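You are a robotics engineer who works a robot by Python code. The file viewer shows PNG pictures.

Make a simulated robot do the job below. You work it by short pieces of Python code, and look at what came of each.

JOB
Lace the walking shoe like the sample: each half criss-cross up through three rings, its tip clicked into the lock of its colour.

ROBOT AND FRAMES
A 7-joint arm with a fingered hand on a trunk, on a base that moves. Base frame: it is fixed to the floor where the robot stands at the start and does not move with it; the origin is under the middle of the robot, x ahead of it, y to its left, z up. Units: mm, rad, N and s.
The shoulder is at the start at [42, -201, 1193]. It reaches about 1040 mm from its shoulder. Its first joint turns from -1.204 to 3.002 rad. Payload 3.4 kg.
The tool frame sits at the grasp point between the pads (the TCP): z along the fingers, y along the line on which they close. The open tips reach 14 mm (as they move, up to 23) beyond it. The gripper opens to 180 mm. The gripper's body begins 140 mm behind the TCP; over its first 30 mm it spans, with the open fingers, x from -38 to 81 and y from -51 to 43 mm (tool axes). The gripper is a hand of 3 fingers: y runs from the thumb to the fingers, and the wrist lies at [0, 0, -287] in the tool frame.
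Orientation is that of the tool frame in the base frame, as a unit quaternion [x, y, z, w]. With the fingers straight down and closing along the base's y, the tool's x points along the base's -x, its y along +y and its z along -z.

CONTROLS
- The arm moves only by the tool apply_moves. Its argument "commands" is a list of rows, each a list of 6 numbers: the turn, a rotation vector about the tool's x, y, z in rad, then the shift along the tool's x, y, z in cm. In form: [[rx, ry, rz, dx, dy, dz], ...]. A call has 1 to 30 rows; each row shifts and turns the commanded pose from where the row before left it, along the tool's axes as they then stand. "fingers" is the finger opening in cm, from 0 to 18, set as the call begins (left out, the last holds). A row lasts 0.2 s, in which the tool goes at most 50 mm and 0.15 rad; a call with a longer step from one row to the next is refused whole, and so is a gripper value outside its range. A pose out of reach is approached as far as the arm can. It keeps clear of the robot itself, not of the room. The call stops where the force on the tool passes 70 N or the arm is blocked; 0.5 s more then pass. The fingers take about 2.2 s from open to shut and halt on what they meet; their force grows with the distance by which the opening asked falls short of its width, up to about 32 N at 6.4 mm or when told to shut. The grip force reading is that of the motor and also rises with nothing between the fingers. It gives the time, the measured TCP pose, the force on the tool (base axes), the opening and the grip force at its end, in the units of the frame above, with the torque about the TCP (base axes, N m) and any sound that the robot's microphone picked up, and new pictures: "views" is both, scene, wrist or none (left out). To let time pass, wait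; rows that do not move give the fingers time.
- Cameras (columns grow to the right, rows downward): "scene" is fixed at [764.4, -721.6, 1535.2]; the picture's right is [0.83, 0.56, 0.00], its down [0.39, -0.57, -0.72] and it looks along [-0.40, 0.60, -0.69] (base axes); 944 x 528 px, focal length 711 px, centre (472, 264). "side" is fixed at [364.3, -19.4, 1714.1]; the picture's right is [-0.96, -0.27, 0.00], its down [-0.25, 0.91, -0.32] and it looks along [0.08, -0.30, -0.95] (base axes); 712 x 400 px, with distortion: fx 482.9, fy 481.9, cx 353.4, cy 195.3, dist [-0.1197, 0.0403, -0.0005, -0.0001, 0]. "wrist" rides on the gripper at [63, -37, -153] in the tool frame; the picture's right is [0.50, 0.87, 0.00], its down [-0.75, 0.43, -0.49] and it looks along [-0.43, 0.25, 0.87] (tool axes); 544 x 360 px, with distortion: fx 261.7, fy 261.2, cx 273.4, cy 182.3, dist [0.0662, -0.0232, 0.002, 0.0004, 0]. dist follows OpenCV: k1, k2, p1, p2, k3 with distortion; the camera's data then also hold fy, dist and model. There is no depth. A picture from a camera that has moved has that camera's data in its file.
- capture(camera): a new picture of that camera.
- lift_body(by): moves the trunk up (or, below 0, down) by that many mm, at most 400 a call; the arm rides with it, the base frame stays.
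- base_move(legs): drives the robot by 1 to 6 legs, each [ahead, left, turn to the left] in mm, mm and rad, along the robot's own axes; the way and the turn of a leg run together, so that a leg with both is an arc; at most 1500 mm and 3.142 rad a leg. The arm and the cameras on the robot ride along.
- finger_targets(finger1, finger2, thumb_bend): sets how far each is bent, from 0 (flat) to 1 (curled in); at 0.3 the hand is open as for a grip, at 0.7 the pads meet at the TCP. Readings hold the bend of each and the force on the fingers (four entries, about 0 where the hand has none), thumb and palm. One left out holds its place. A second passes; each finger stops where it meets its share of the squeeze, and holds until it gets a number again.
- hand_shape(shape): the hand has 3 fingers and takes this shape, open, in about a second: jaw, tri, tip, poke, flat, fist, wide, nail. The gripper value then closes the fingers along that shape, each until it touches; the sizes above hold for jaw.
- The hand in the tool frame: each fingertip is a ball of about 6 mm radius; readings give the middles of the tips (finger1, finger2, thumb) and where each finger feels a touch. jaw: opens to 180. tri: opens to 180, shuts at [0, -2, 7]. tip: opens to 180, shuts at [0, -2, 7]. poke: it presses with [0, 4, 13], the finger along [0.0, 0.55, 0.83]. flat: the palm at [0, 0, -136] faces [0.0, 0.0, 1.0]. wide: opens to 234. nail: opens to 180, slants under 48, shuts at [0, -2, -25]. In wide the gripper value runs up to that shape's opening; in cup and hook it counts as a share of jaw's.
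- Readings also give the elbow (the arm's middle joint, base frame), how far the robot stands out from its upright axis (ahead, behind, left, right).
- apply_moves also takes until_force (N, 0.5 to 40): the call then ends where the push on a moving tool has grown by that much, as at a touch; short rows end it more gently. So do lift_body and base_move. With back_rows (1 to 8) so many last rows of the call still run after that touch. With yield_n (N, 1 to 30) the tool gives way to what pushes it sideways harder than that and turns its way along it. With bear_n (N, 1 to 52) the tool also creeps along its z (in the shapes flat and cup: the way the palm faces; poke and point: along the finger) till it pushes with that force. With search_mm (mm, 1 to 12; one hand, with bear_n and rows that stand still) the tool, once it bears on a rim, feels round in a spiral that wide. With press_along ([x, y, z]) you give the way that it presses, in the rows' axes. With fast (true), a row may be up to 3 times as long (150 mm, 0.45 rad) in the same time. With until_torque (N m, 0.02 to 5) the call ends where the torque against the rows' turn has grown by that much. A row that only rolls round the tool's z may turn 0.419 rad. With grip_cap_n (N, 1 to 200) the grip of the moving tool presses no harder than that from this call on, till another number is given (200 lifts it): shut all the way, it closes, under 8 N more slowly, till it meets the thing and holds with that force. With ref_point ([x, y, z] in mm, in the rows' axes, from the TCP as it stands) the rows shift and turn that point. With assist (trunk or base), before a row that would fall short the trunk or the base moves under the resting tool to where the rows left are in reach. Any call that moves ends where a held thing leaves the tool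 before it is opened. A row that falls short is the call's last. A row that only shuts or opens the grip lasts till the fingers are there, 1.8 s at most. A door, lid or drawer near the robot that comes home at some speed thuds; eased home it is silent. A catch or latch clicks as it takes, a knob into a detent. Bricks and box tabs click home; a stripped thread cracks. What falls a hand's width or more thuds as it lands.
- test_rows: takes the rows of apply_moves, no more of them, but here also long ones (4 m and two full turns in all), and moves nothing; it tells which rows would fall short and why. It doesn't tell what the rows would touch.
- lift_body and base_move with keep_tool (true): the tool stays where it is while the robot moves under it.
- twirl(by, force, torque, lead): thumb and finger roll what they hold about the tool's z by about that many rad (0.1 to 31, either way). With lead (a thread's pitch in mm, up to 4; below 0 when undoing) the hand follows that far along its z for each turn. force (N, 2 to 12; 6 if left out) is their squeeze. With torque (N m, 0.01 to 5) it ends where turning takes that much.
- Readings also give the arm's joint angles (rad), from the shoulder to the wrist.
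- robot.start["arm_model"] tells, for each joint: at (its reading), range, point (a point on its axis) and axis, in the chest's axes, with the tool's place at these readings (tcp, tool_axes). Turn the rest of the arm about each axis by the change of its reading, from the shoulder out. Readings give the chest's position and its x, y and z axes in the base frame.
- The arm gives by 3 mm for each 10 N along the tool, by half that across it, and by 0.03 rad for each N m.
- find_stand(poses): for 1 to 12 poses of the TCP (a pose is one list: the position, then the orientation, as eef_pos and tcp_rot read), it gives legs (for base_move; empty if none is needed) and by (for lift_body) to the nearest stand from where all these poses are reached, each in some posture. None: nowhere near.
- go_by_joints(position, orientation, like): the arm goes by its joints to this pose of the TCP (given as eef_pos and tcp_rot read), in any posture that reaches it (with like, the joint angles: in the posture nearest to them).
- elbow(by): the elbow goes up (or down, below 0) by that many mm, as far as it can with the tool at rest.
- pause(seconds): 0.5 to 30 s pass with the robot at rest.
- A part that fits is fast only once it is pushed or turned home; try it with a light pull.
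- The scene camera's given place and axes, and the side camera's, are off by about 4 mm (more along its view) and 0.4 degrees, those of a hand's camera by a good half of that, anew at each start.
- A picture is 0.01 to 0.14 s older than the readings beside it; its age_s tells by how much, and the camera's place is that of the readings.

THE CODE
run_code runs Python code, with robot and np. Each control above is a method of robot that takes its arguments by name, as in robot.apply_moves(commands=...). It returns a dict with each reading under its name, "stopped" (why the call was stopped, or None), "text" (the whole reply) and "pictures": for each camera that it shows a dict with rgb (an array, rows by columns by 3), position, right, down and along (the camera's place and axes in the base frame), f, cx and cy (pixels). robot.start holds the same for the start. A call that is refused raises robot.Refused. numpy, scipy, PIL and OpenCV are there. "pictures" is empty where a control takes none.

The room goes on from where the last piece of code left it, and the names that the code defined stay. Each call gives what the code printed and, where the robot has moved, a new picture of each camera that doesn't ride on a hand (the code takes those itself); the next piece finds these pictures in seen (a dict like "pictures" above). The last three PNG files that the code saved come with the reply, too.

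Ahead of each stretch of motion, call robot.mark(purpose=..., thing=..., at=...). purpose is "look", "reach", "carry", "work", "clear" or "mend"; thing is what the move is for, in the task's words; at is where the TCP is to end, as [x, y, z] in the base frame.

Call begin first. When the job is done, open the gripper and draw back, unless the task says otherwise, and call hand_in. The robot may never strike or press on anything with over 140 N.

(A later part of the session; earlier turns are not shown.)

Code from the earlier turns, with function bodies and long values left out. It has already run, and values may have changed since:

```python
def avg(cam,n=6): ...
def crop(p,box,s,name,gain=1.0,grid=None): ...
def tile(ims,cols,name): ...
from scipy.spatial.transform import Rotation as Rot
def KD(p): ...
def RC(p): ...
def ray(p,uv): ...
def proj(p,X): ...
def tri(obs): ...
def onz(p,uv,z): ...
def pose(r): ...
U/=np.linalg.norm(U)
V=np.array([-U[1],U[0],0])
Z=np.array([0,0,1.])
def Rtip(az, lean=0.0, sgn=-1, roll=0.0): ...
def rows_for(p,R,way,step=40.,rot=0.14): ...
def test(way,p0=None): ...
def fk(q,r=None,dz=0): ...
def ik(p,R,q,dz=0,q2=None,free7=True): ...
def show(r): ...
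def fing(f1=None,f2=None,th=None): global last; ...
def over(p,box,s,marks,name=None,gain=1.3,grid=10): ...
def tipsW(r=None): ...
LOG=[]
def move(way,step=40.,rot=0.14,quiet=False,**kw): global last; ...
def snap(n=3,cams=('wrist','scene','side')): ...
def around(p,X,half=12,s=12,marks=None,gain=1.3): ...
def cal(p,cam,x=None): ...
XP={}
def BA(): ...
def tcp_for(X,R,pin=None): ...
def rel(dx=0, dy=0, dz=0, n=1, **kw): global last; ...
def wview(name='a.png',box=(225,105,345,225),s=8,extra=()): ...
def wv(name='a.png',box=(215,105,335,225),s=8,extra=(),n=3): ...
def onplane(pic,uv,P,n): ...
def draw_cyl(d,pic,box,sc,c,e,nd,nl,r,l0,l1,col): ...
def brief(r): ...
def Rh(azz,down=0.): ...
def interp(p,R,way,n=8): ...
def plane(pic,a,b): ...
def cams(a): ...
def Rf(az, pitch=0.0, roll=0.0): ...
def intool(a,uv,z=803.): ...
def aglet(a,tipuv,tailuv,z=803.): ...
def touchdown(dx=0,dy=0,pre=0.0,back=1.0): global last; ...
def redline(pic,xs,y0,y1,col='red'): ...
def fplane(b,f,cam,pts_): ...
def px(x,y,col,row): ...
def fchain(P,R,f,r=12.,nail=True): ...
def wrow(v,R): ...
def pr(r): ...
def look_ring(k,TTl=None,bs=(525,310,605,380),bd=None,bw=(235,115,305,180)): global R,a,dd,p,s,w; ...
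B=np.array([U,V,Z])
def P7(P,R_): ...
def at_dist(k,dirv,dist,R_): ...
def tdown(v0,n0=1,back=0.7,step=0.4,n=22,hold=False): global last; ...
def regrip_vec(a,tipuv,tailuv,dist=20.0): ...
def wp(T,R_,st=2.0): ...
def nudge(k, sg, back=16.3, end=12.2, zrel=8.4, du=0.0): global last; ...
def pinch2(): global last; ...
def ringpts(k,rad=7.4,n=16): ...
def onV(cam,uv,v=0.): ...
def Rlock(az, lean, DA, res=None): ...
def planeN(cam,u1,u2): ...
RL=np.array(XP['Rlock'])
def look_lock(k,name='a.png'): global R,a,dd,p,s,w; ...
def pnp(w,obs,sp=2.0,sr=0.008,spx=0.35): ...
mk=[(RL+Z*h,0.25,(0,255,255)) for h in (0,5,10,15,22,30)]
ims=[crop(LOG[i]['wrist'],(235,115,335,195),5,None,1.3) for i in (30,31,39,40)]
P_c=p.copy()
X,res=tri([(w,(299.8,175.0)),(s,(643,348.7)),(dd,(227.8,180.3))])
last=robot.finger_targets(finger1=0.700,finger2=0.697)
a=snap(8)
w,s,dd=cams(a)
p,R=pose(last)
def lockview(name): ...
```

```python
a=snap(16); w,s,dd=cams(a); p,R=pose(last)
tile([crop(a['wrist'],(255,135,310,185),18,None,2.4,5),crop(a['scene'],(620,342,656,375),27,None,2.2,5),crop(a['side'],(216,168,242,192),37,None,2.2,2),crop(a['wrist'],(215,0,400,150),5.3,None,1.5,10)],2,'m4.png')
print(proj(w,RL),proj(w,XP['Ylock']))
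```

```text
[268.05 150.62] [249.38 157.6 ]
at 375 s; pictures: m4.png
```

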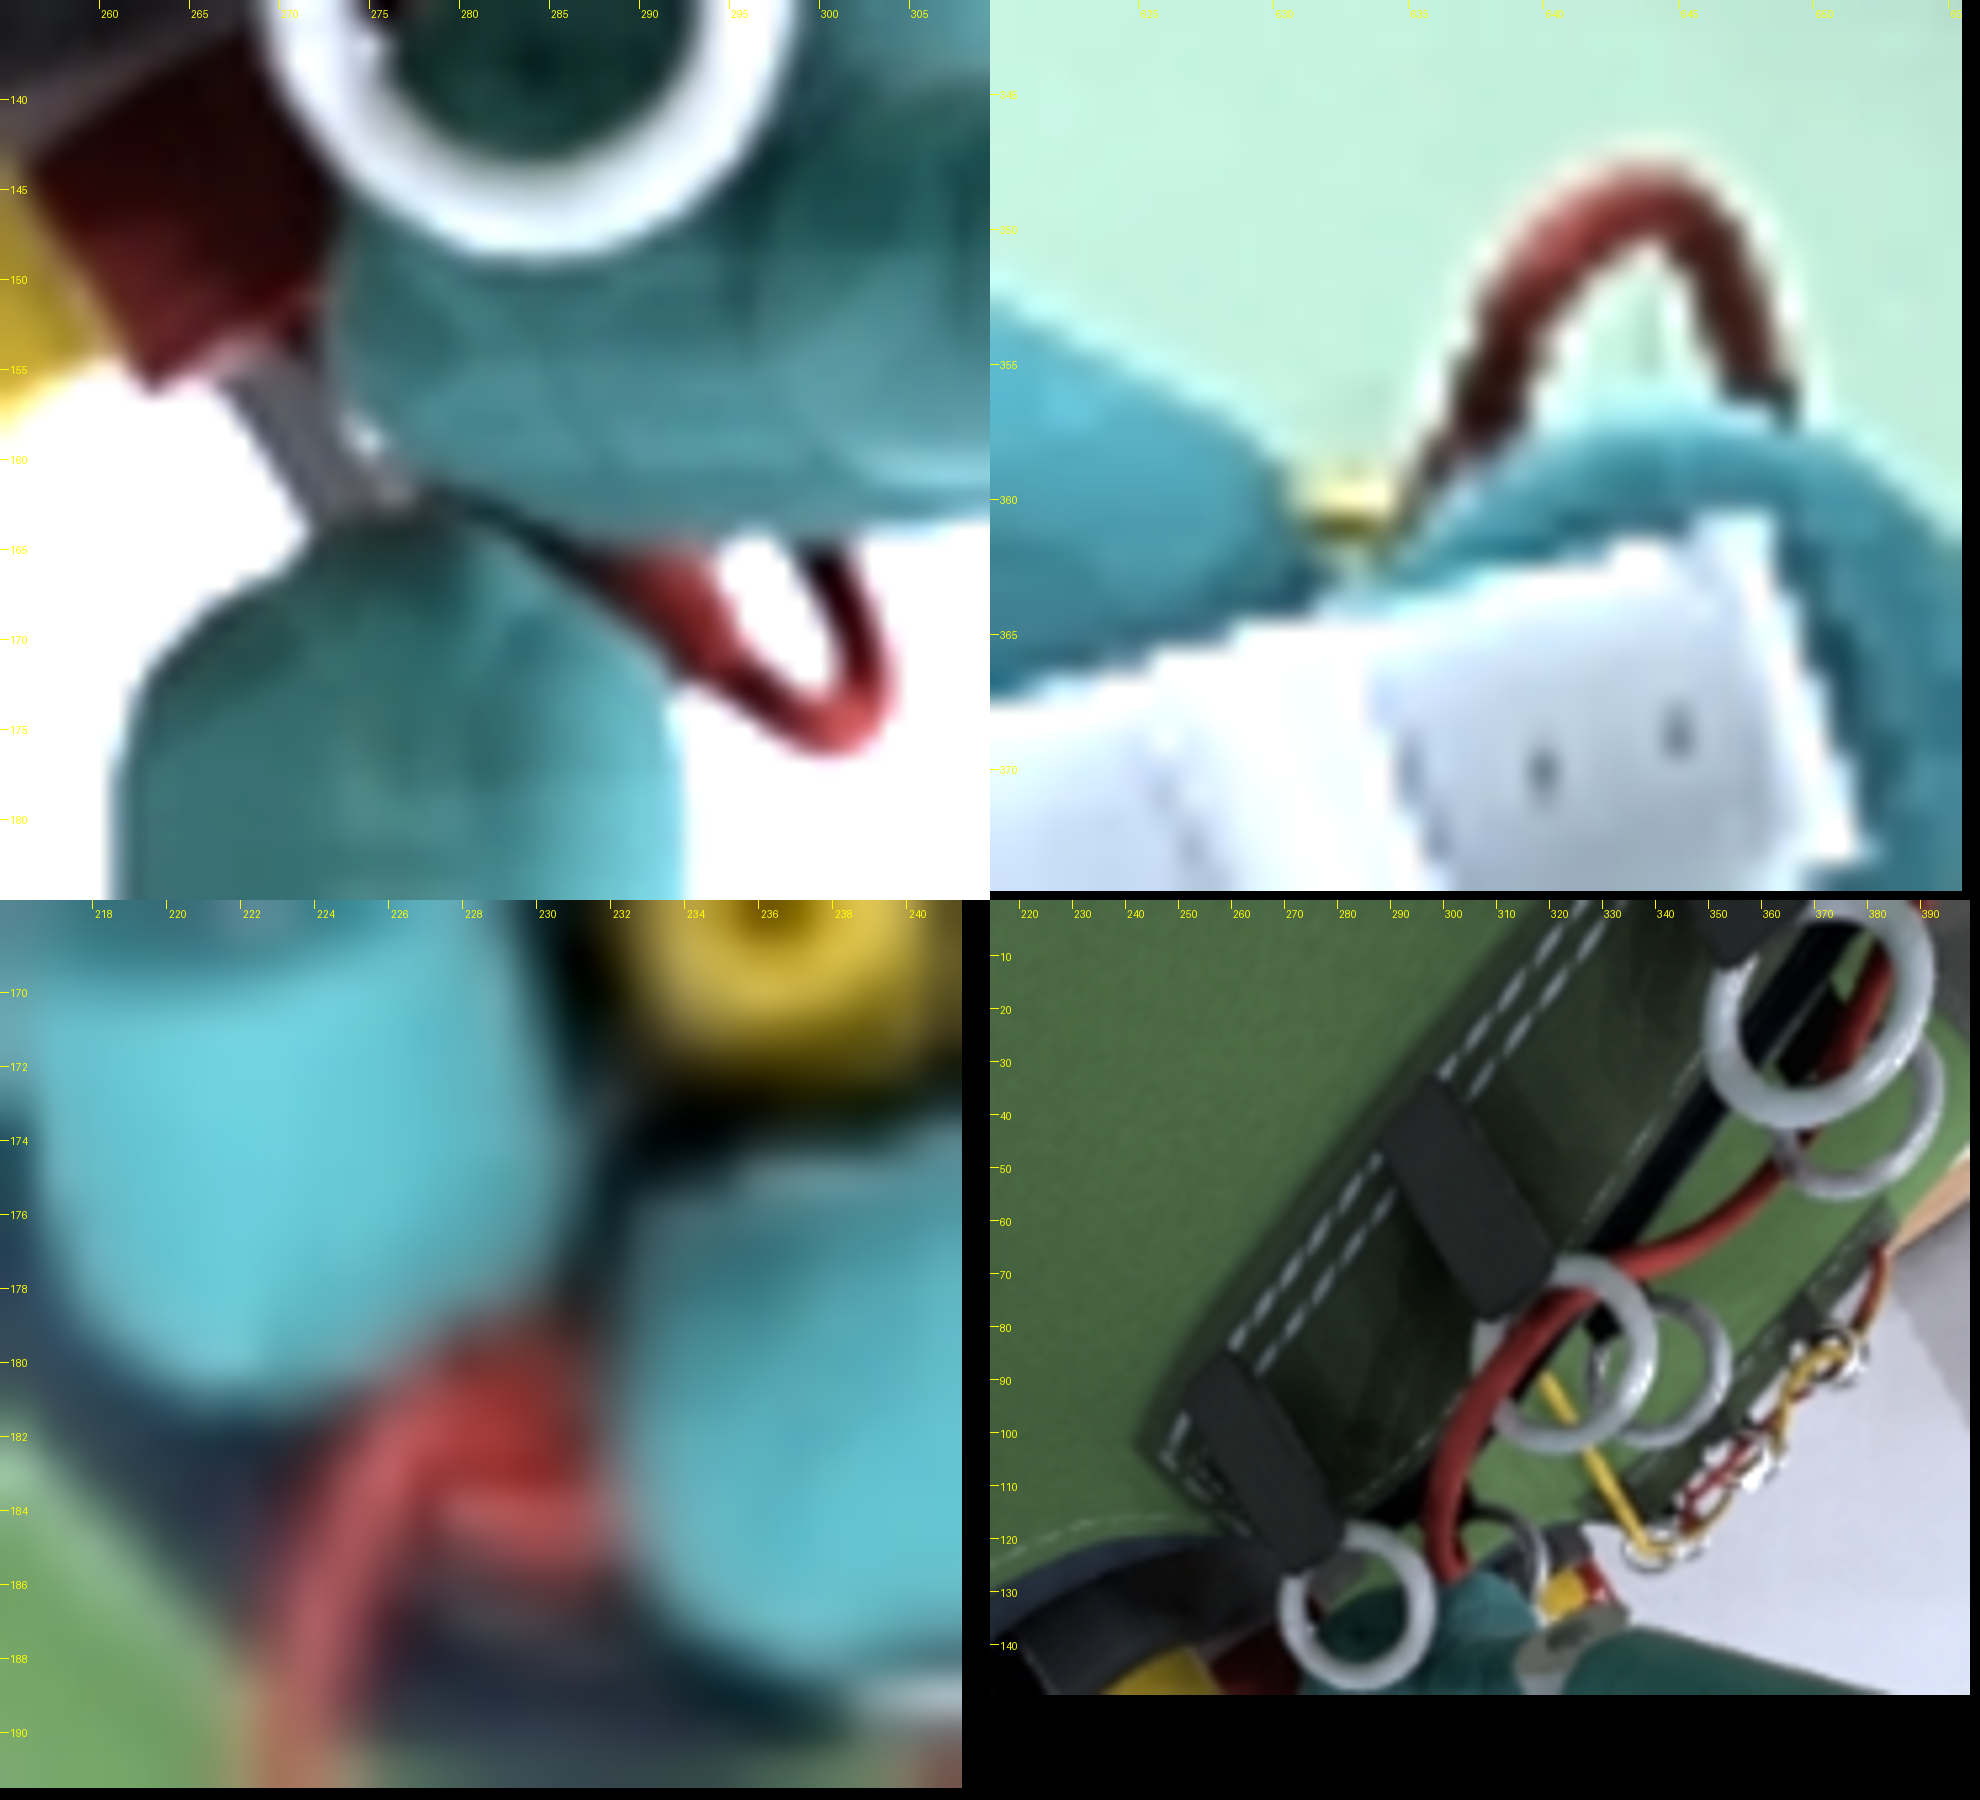

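```python
offw=np.array((270.6,151.5))-proj(w,RL); print(offw)
for sc in ((637.3,357.8),(637.0,359.0)):
    X,res=tri([(w,np.array((293.6,169.2))-offw),(s,sc),(dd,(229.0,180.6))]); v=B@(X-RL); print(v,np.linalg.norm(v),res)
    X,res=tri([(w,np.array((293.6,169.2))-offw),(s,sc)]); v=B@(X-RL); print(v,np.linalg.norm(v),res)
print([B@(t-RL) for t in tipsW()])
```

```text
[2.55 0.88]
[-5.65  5.83 18.97] 20.63235706162827 [array([ 0.89, -0.55]), array([-0.56,  0.35]), array([-0.59, -0.16])]
[-5.04  6.17 19.16] 20.752772203207172 [array([ 0.55, -0.01]), array([0.14, 0.35])]
[-5.51  5.4  18.5 ] 20.04425122352873 [array([ 0.16, -0.88]), array([-0.44, -0.26]), array([-0.48, -0.31])]
[-5.    5.21 18.89] 20.219362750602762 [array([-0.2,  0. ]), array([-0.05, -0.13])]
[array([-9.24, -5.16,  5.9 ]), array([ 2.14, -3.11, 13.82]), array([ 34.  , -87.16, -98.76])]
at 375 s; pictures: none, as the robot has not moved
```

```python
Rv=Rtip(-97,0); Pv=RL-U*4+V*4.5+Z*22
robot.mark(purpose='reach',thing='top of the red tip, to press it home with three fingers',at=[float(x) for x in Pv])
p,R=pose(last)
def slerp(Ra,Rb,t): return (Rot.from_matrix(Ra)*Rot.from_rotvec(t*(Rot.from_matrix(Ra).inv()*Rot.from_matrix(Rb)).as_rotvec())).as_matrix()
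RB=Rtip(-97,-4); RA=slerp(R,RB,0.3)
way=[(p-V*4+Z*13,RA,5),(RL-U*4-V*4+Z*41,RB,6)]
test([(x[0],x[1]) for x in way]+[(Pv,Rv)])
last=robot.finger_targets(finger1=0.66,finger2=0.66); pr(last)
move(way,rot=0.13,quiet=True); pr(last)
last=robot.finger_targets(thumb_bend=0.655); pr(last)
a=snap(8); w,s,dd=cams(a); p,R=pose(last)
us=proj(s,RL).astype(int); ud=proj(dd,RL).astype(int); uw=proj(w,RL).astype(int)
tile([over(s,(us[0]-35,us[1]-45,us[0]+35,us[1]+20),11,mk),over(dd,(ud[0]-22,ud[1]-25,ud[0]+23,ud[1]+20),16,mk),over(w,(uw[0]-35,uw[1]-30,uw[0]+35,uw[1]+40),11,mk),crop(a['wrist'],(0,0,544,360),1.4,None,1.2,50)],2,'m5.png')
```

```text
every row is in reach
fingertips at the last pose, as now bent (base frame): [[637.0, -231.0, 939.0], [651.0, -229.0, 938.0], [626.0, -370.0, 961.0]]
t 375.8 None fingers pos [640.2, -247.7, 933.7] ff [0.1, 0.1, 0.1] gf 0.1 tips [[12.8, 7.3, 6.8], [-13.0, 8.3, 8.2], [0.4, -137.6, -15.1]] touch None
  err [-0.23 -1.27 -0.09] [-0.1   0.02  0.12]
t 378.2 None fingers pos [642.1, -242.2, 964.5] ff [0.0, 0.0, 0.0] gf 0.0 tips [[12.8, 7.3, 6.8], [-13.0, 8.3, 8.2], [0.4, -137.6, -15.1]] touch None
t 379.6 None fingers pos [643.6, -241.1, 965.1] ff [0.1, 0.0, 0.0] gf 0.0 tips [[12.8, 7.3, 6.8], [-13.0, 8.3, 8.2], [0.1, -96.3, 7.3]] touch None
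at 380 s; pictures: scene, side, m5.png
```

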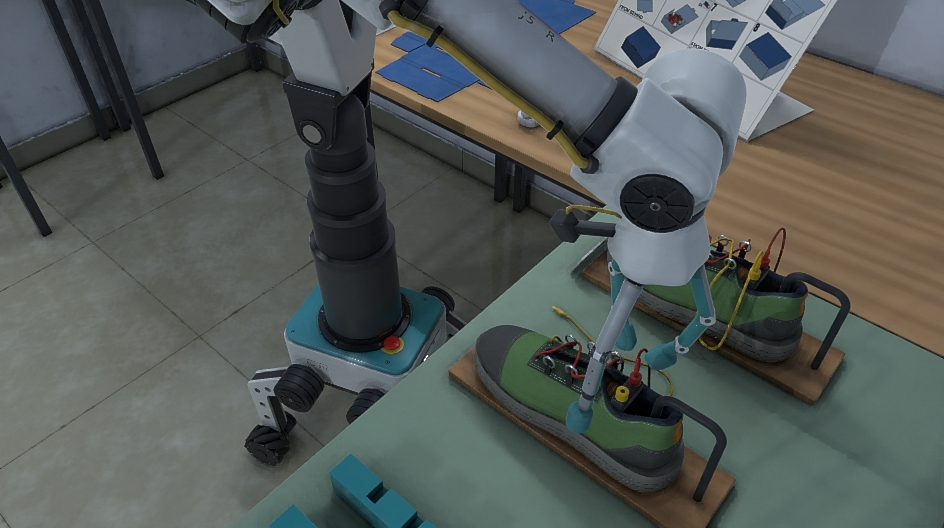

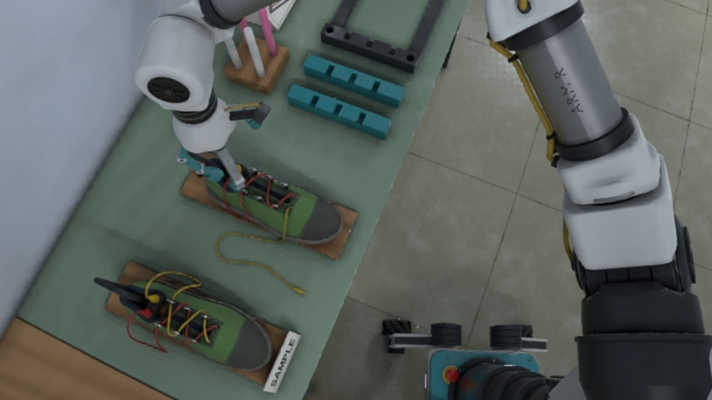

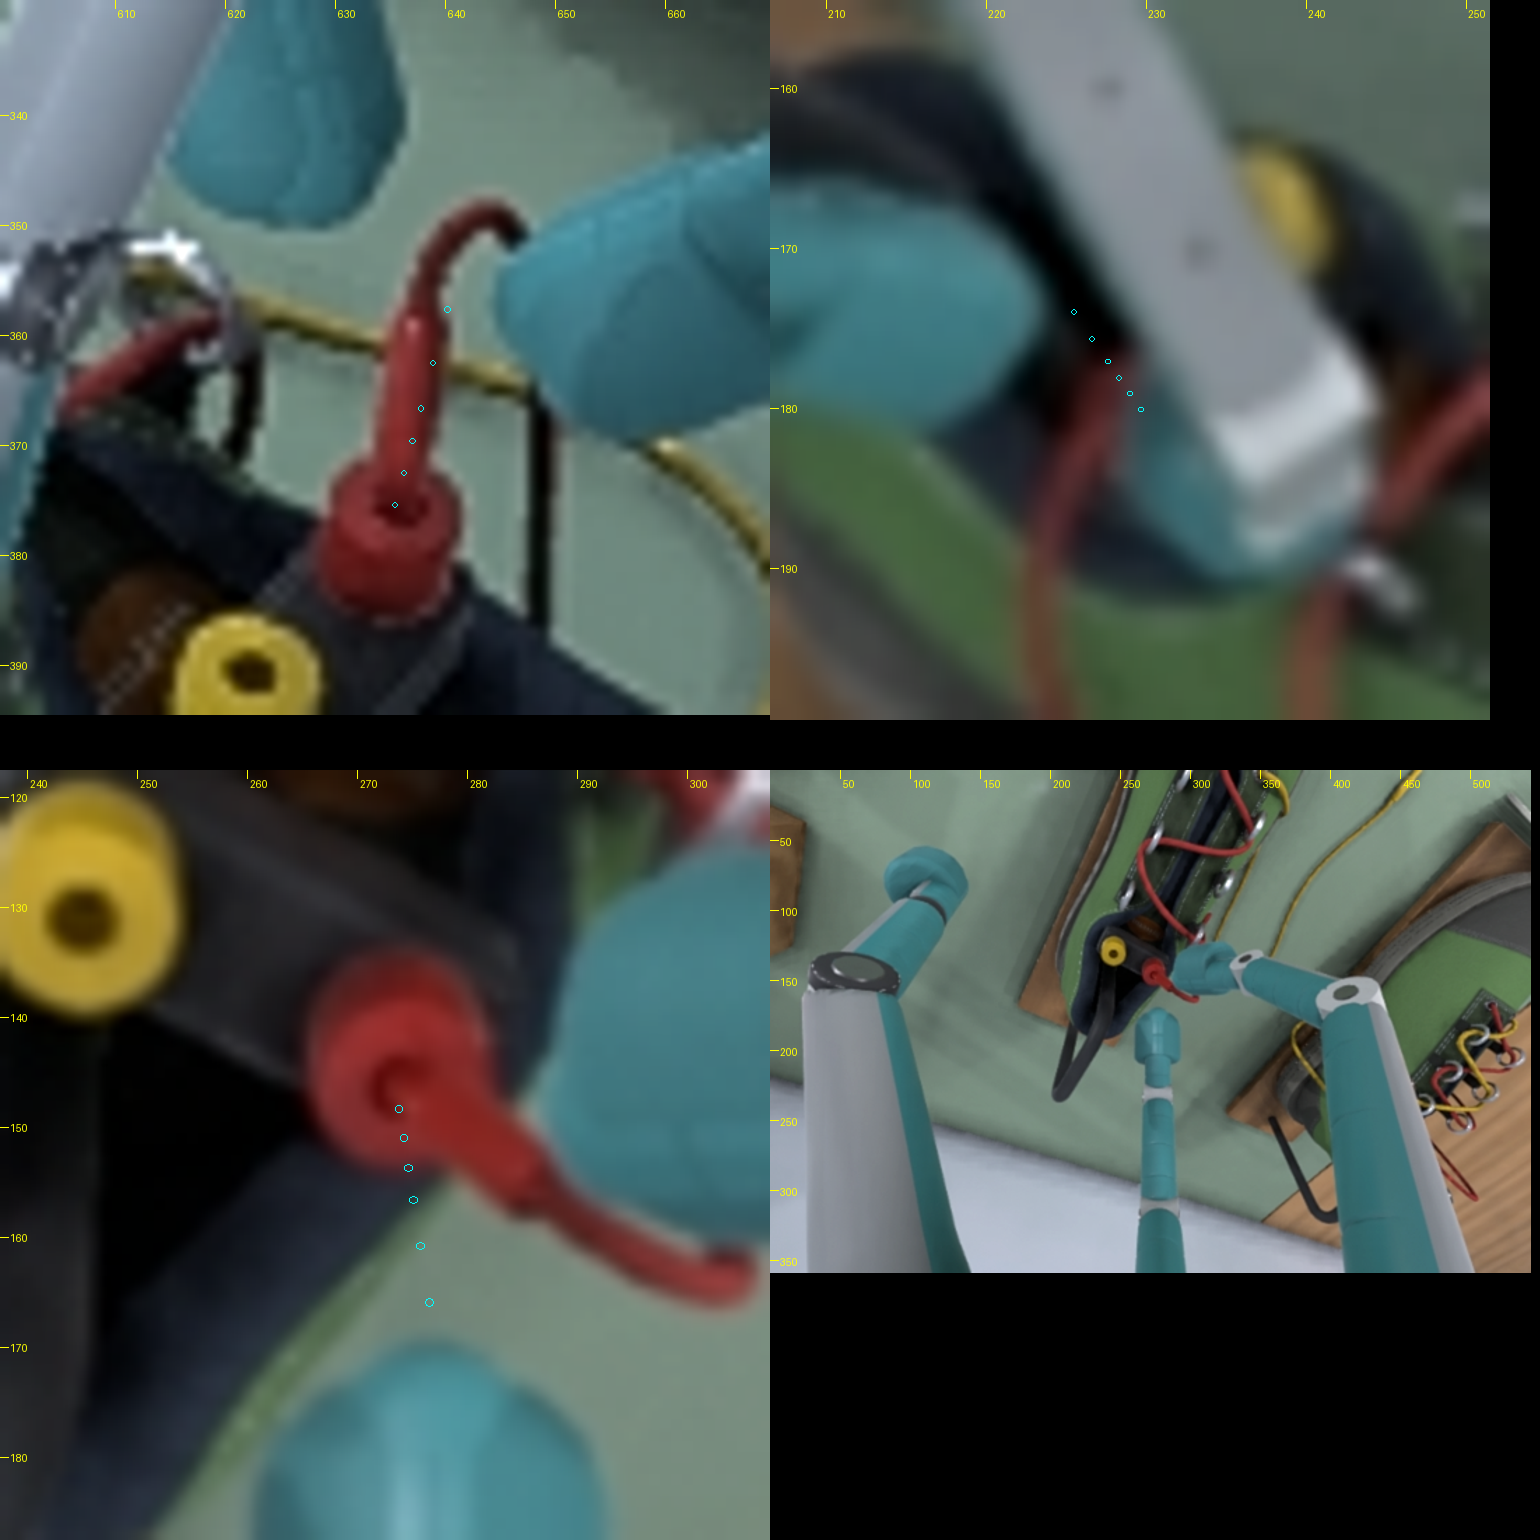

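```python
print(last['text'])
r=robot.capture(camera='wrist'); print({k:v for k,v in r.items() if k!='pictures'})
offw=np.array((274.3,146.3))-proj(w,RL); print(offw,np.array((245.0,131.2))-proj(w,XP['Ylock']))
X,res=tri([(w,np.array((286.0,155.5))-offw),(s,(637.3,358.3))]); v=B@(X-RL); print(v,np.linalg.norm(v),res)
```

```text
clock: 379.6
eef_pos: [643.6, -241.1, 965.1]
tcp_rot: [0.059, 0.998, 0.035, 0.003]
force: [-0.3, -0.7, 0.2]
mean force: [-0.09, -0.09, -0.15]
ft_torque: [-0.02, -0.01, -0.05]
grip_width: 89.6
gripper_force: 0.0
shape: fingers
bend: [0.66, 0.66, 0.3]
finger forces: [0.1, 0.0, 0.0, 0.0, 0.0, 0.0]
fingertips: [[12.8, 7.3, 6.8], [-13.0, 8.3, 8.2], [0.1, -96.3, 7.3]]
joint angles: [-0.593, 2.45, 0.086, 1.508, -0.639, 0.988, 1.901]
elbow: [335.3, -376.2, 1419.5]
trunk travel left (down, up): [-309.0, 233.0]
robot x, y, heading: [-1.7, 2.5, 0.218]
stands out: [639.0, 290.0, 270.0, 535.0]
chest position: [23.0, -1.1, 1202.1]
chest axes: [[0.9735, 0.2187, -0.0676], [-0.2188, 0.9757, 0.0052], [0.0671, 0.0098, 0.9977]]
{'stopped': None, 'text': 'taken', 'taken': ''}
[ 0.49 -2.04] [ 0.21 -2.27]
[-4.85  5.61 19.68] 21.028226413362106 [array([-0.07, -0.14]), array([ 0.1 , -0.05])]
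at 380 s; pictures: none, as the robot has not moved
```

```python
last=robot.finger_targets(thumb_bend=0.655); pr(last); print(last['bend'])
if last['bend'][2]<0.62:
    last=robot.finger_targets(thumb_bend=0.655); pr(last); print(last['bend'])
a=snap(4); w,s,dd=cams(a); p,R=pose(last)
tile([over(s,(us[0]-35,us[1]-45,us[0]+35,us[1]+20),11,mk),over(w,(uw[0]-35,uw[1]-30,uw[0]+35,uw[1]+40),11,mk)],2,'m6.png')
```

```text
t 381.1 None fingers pos [643.6, -241.1, 965.1] ff [0.0, 0.0, 0.0] gf 0.0 tips [[12.8, 7.3, 6.8], [-13.0, 8.3, 8.2], [-0.2, -45.6, 14.7]] touch None
[0.66, 0.66, 0.36]
t 382.4 None fingers pos [643.6, -241.1, 965.1] ff [0.0, 0.0, 0.0] gf 0.1 tips [[12.8, 7.3, 6.8], [-13.0, 8.3, 8.2], [0.5, -19.1, 8.0]] touch None
[0.66, 0.66, 0.65]
at 382 s; pictures: scene, side, m6.png
```

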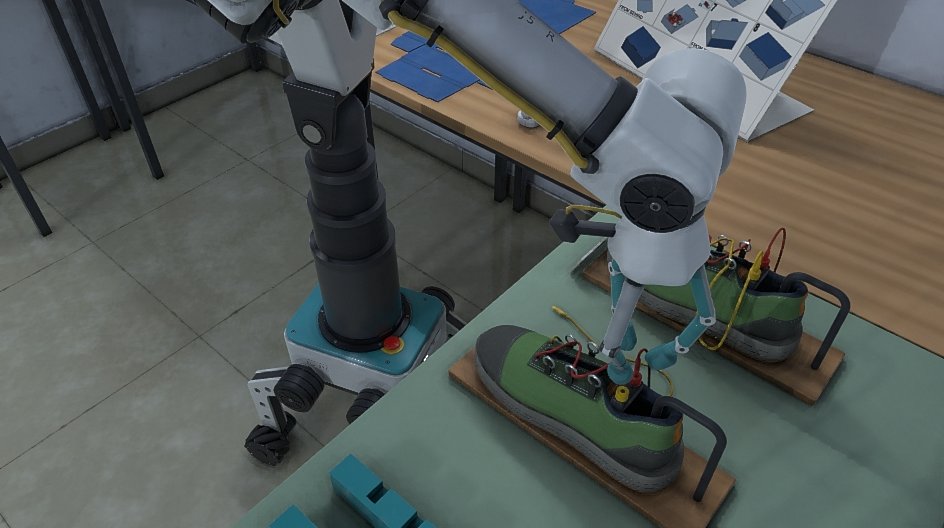

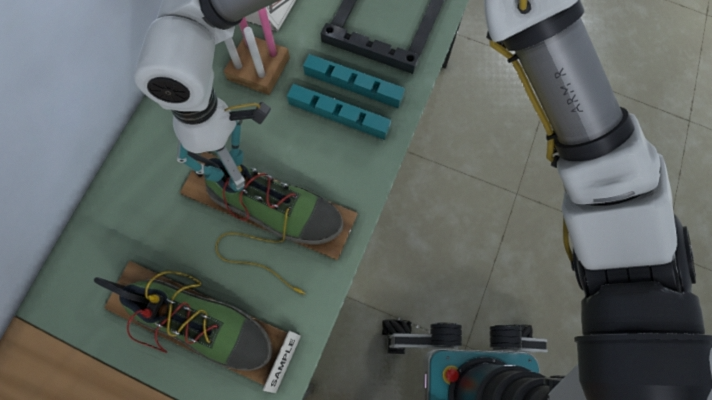

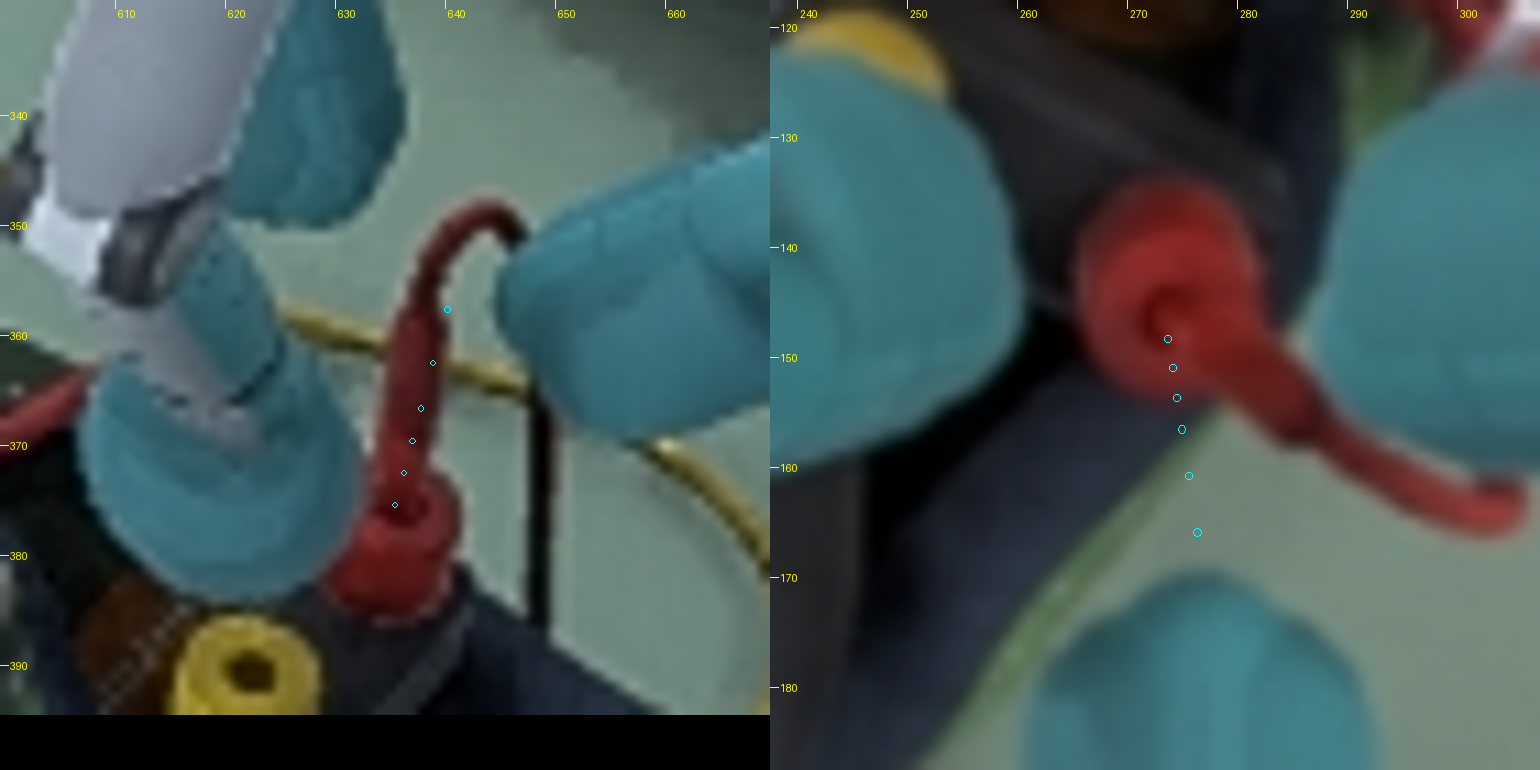

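```python
Pv=RL-U*4.7+V*4.3+Z*22.5
move([(Pv+Z*11,Rv,3.5),(Pv,Rv,2.5)],quiet=True,until_force=1.2); pr(last)
def lockview2(name,K=RL):
    global a,w,s,dd,p,R
    a=snap(8); w,s,dd=cams(a); p,R=pose(last); print('tcp-lock',B@(p-K))
    us=proj(s,K).astype(int)
    mk=[(K+Z*h,0.25,(0,255,255)) for h in (0,5,10,15,22,30)]
    tile([over(s,(us[0]-35,us[1]-45,us[0]+35,us[1]+20),12,mk),over(w,(240,125,310,195),12,mk+[(p+R@np.array([0,0,z_]),0.25) for z_ in (0,7,14)])],2,name)
lockview2('m7.png')
```

```text
err [-2.15 -2.2   0.31] [-0.44  0.26 -0.22]
t 384.9 None fingers pos [640.5, -234.8, 946.4] ff [0.0, 0.1, 0.1] gf 0.0 tips [[12.8, 7.3, 6.8], [-13.0, 8.3, 8.2], [0.1, -17.2, 7.6]] touch None
tcp-lock [-6.57  1.86 22.81]
at 385 s; pictures: scene, side, m7.png
```

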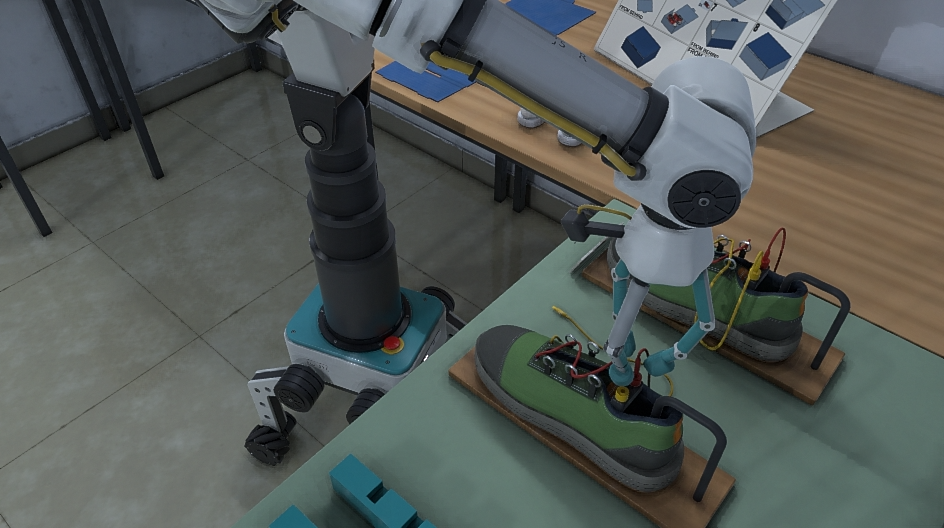

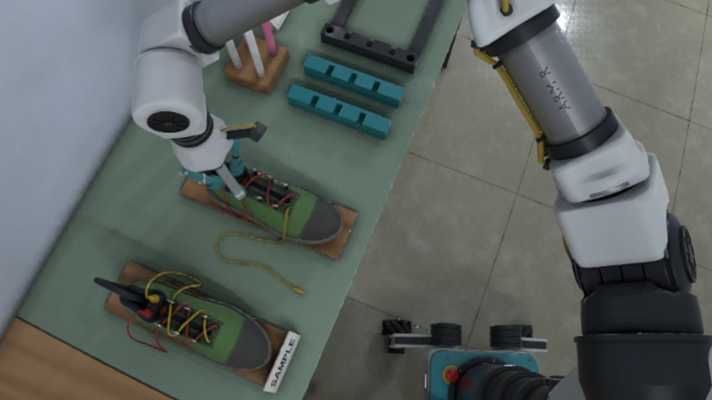

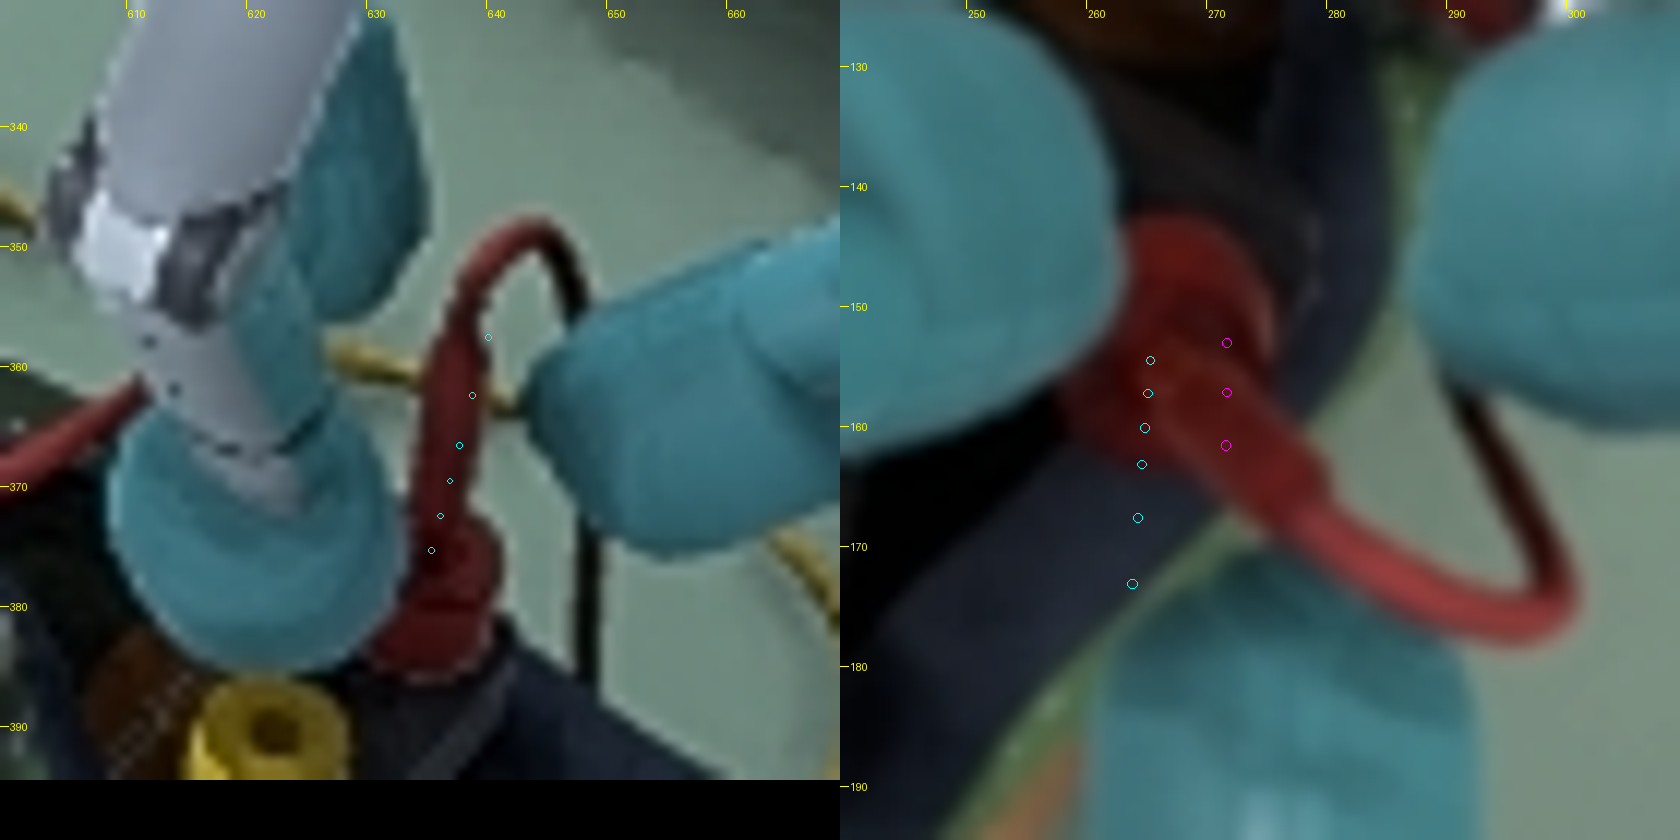

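```python
p,R=pose(last)
last=robot.apply_moves(commands=[wrow((U*3.2+V*1.6-Z*0.5)/3,R)]*3); pr(last); print(B@(pose(last)[0]-RL))
last=robot.finger_targets(finger1=0.70,finger2=0.70,thumb_bend=0.70); pr(last); print(last['bend'],last['force'])
lockview2('m8.png')
```

```text
t 385.8 None fingers pos [644.6, -231.9, 944.3] ff [0.0, 0.1, 0.0] gf 0.1 tips [[12.8, 7.3, 6.8], [-13.0, 8.3, 8.2], [0.1, -17.2, 7.6]] touch None
[-2.86  5.24 20.71]
t 387.7 None fingers pos [643.6, -232.0, 945.0] ff [3.1, 3.4, 0.0] gf 5.8 tips [[6.5, 2.8, 8.1], [-6.0, 3.7, 7.6], [0.3, -6.8, 8.7]] touch [[2.2, 1.4, 7.4], [-3.5, 0.9, 6.5], [-0.8, -3.6, 8.8]]
[0.7, 0.69, 0.7] [0.4, -0.6, 0.2]
tcp-lock [-3.84  5.01 21.41]
at 388 s; pictures: scene, side, m8.png
```

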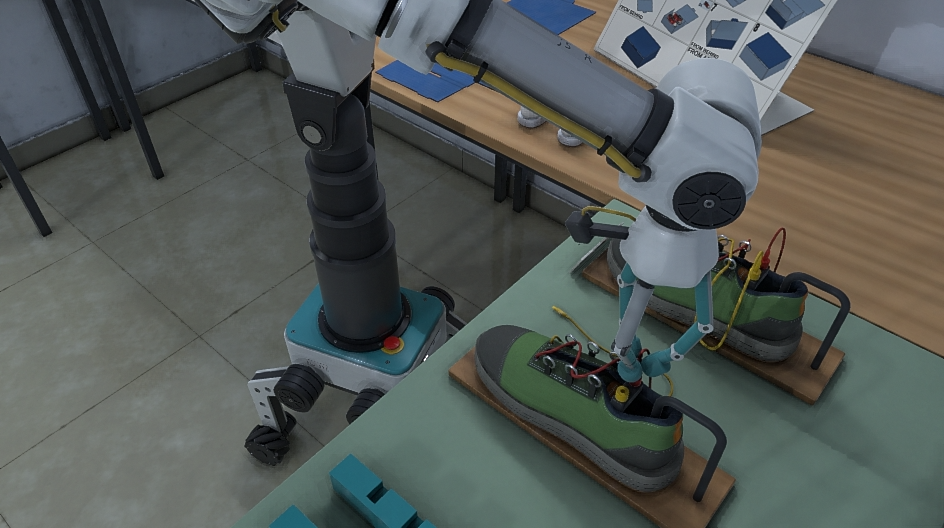

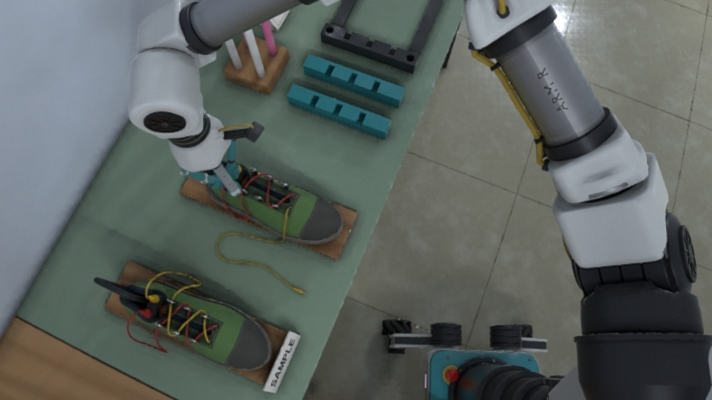

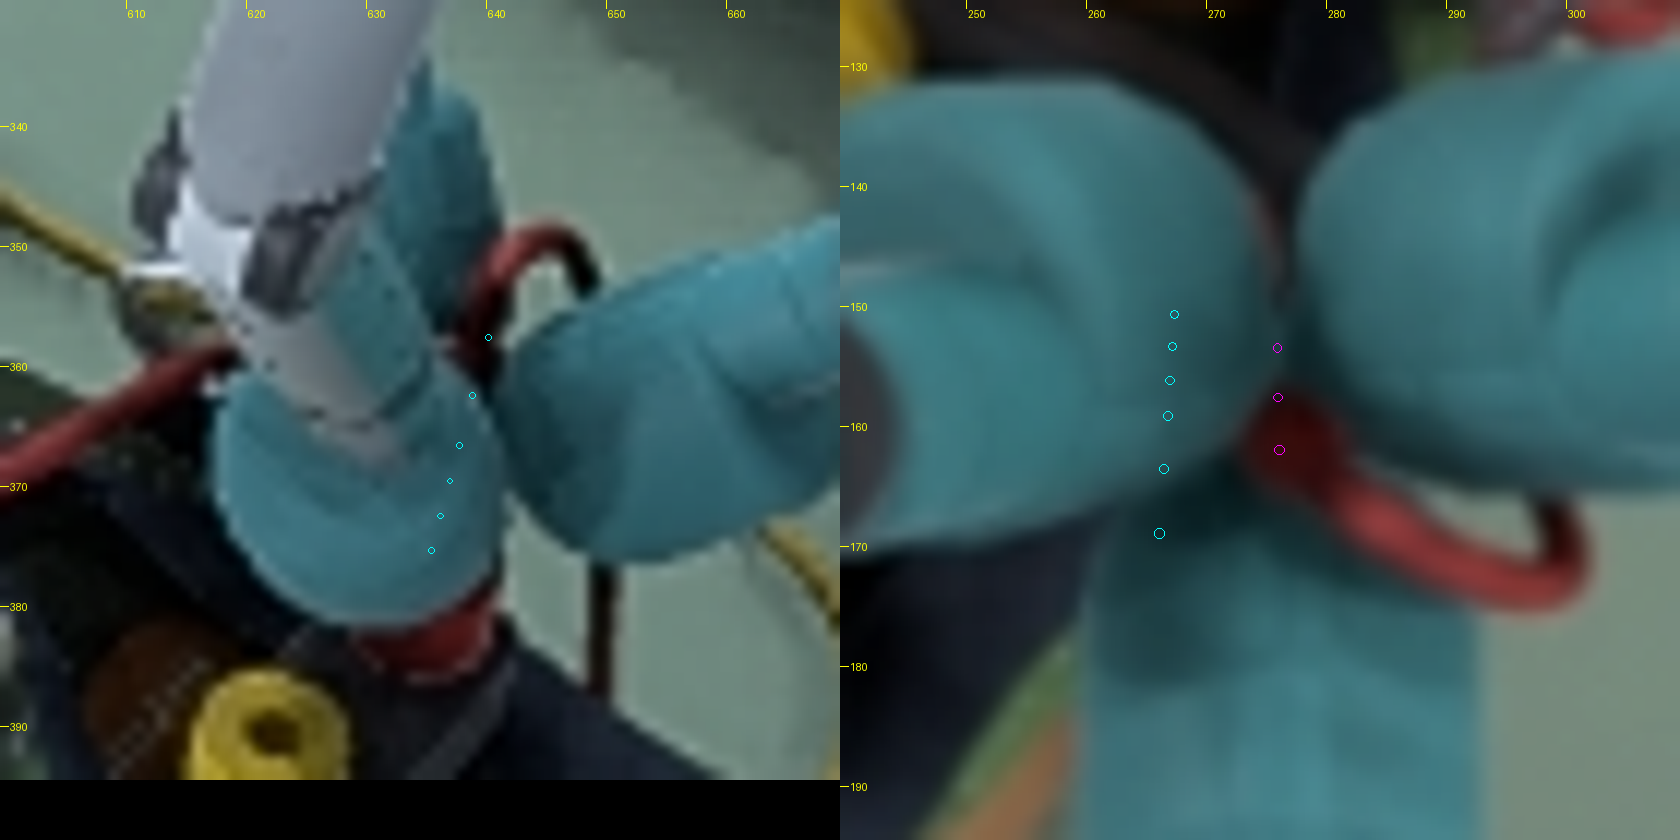

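```python
p,R=pose(last)
robot.mark(purpose='work',thing='stand the red tip upright and press it home into the red lock',at=[float(x) for x in RL+Z*18])
last=robot.apply_moves(commands=[wrow((U*3.3-V*4.3-Z*0.3)/6,R)]*6+[wrow(Z*0,R)]*2,until_force=3.0); pr(last); print(last['finger forces'],B@np.array(last['force']),last.get('mean force'))
lockview2('m9.png')
mk=[]
for k in ('R1','R2','R3','L1','L2','L3'): mk+= [(m[0],0.15,m[2]) for m in ringpts(k)]
for k in ('Rlock','Ylock'): mk.append((XP[k],0.2,(0,255,255))); print(k,proj(w,XP[k]))
over(w,(190,0,380,190),7,mk,'m10.png');
```

```text
t 389.5 None fingers pos [647.5, -236.1, 945.2] ff [4.0, 3.8, 0.0] gf 5.7 tips [[5.7, 3.0, 6.3], [-5.6, 3.4, 6.6], [-0.4, -7.0, 6.7]] touch [[2.1, 1.3, 7.0], [-2.8, 1.7, 6.9], [-1.3, -2.7, 8.7]]
[4.0, 3.8, 0.0, 0.0, 4.5, 0.1] [-1.18 -0.25  3.  ] [-0.56, 0.56, 3.26]
tcp-lock [ 0.54  1.42 21.61]
Rlock [272.38 150.65]
Ylock [240.18 133.38]
at 390 s; pictures: scene, side, m9.png, m10.png
```

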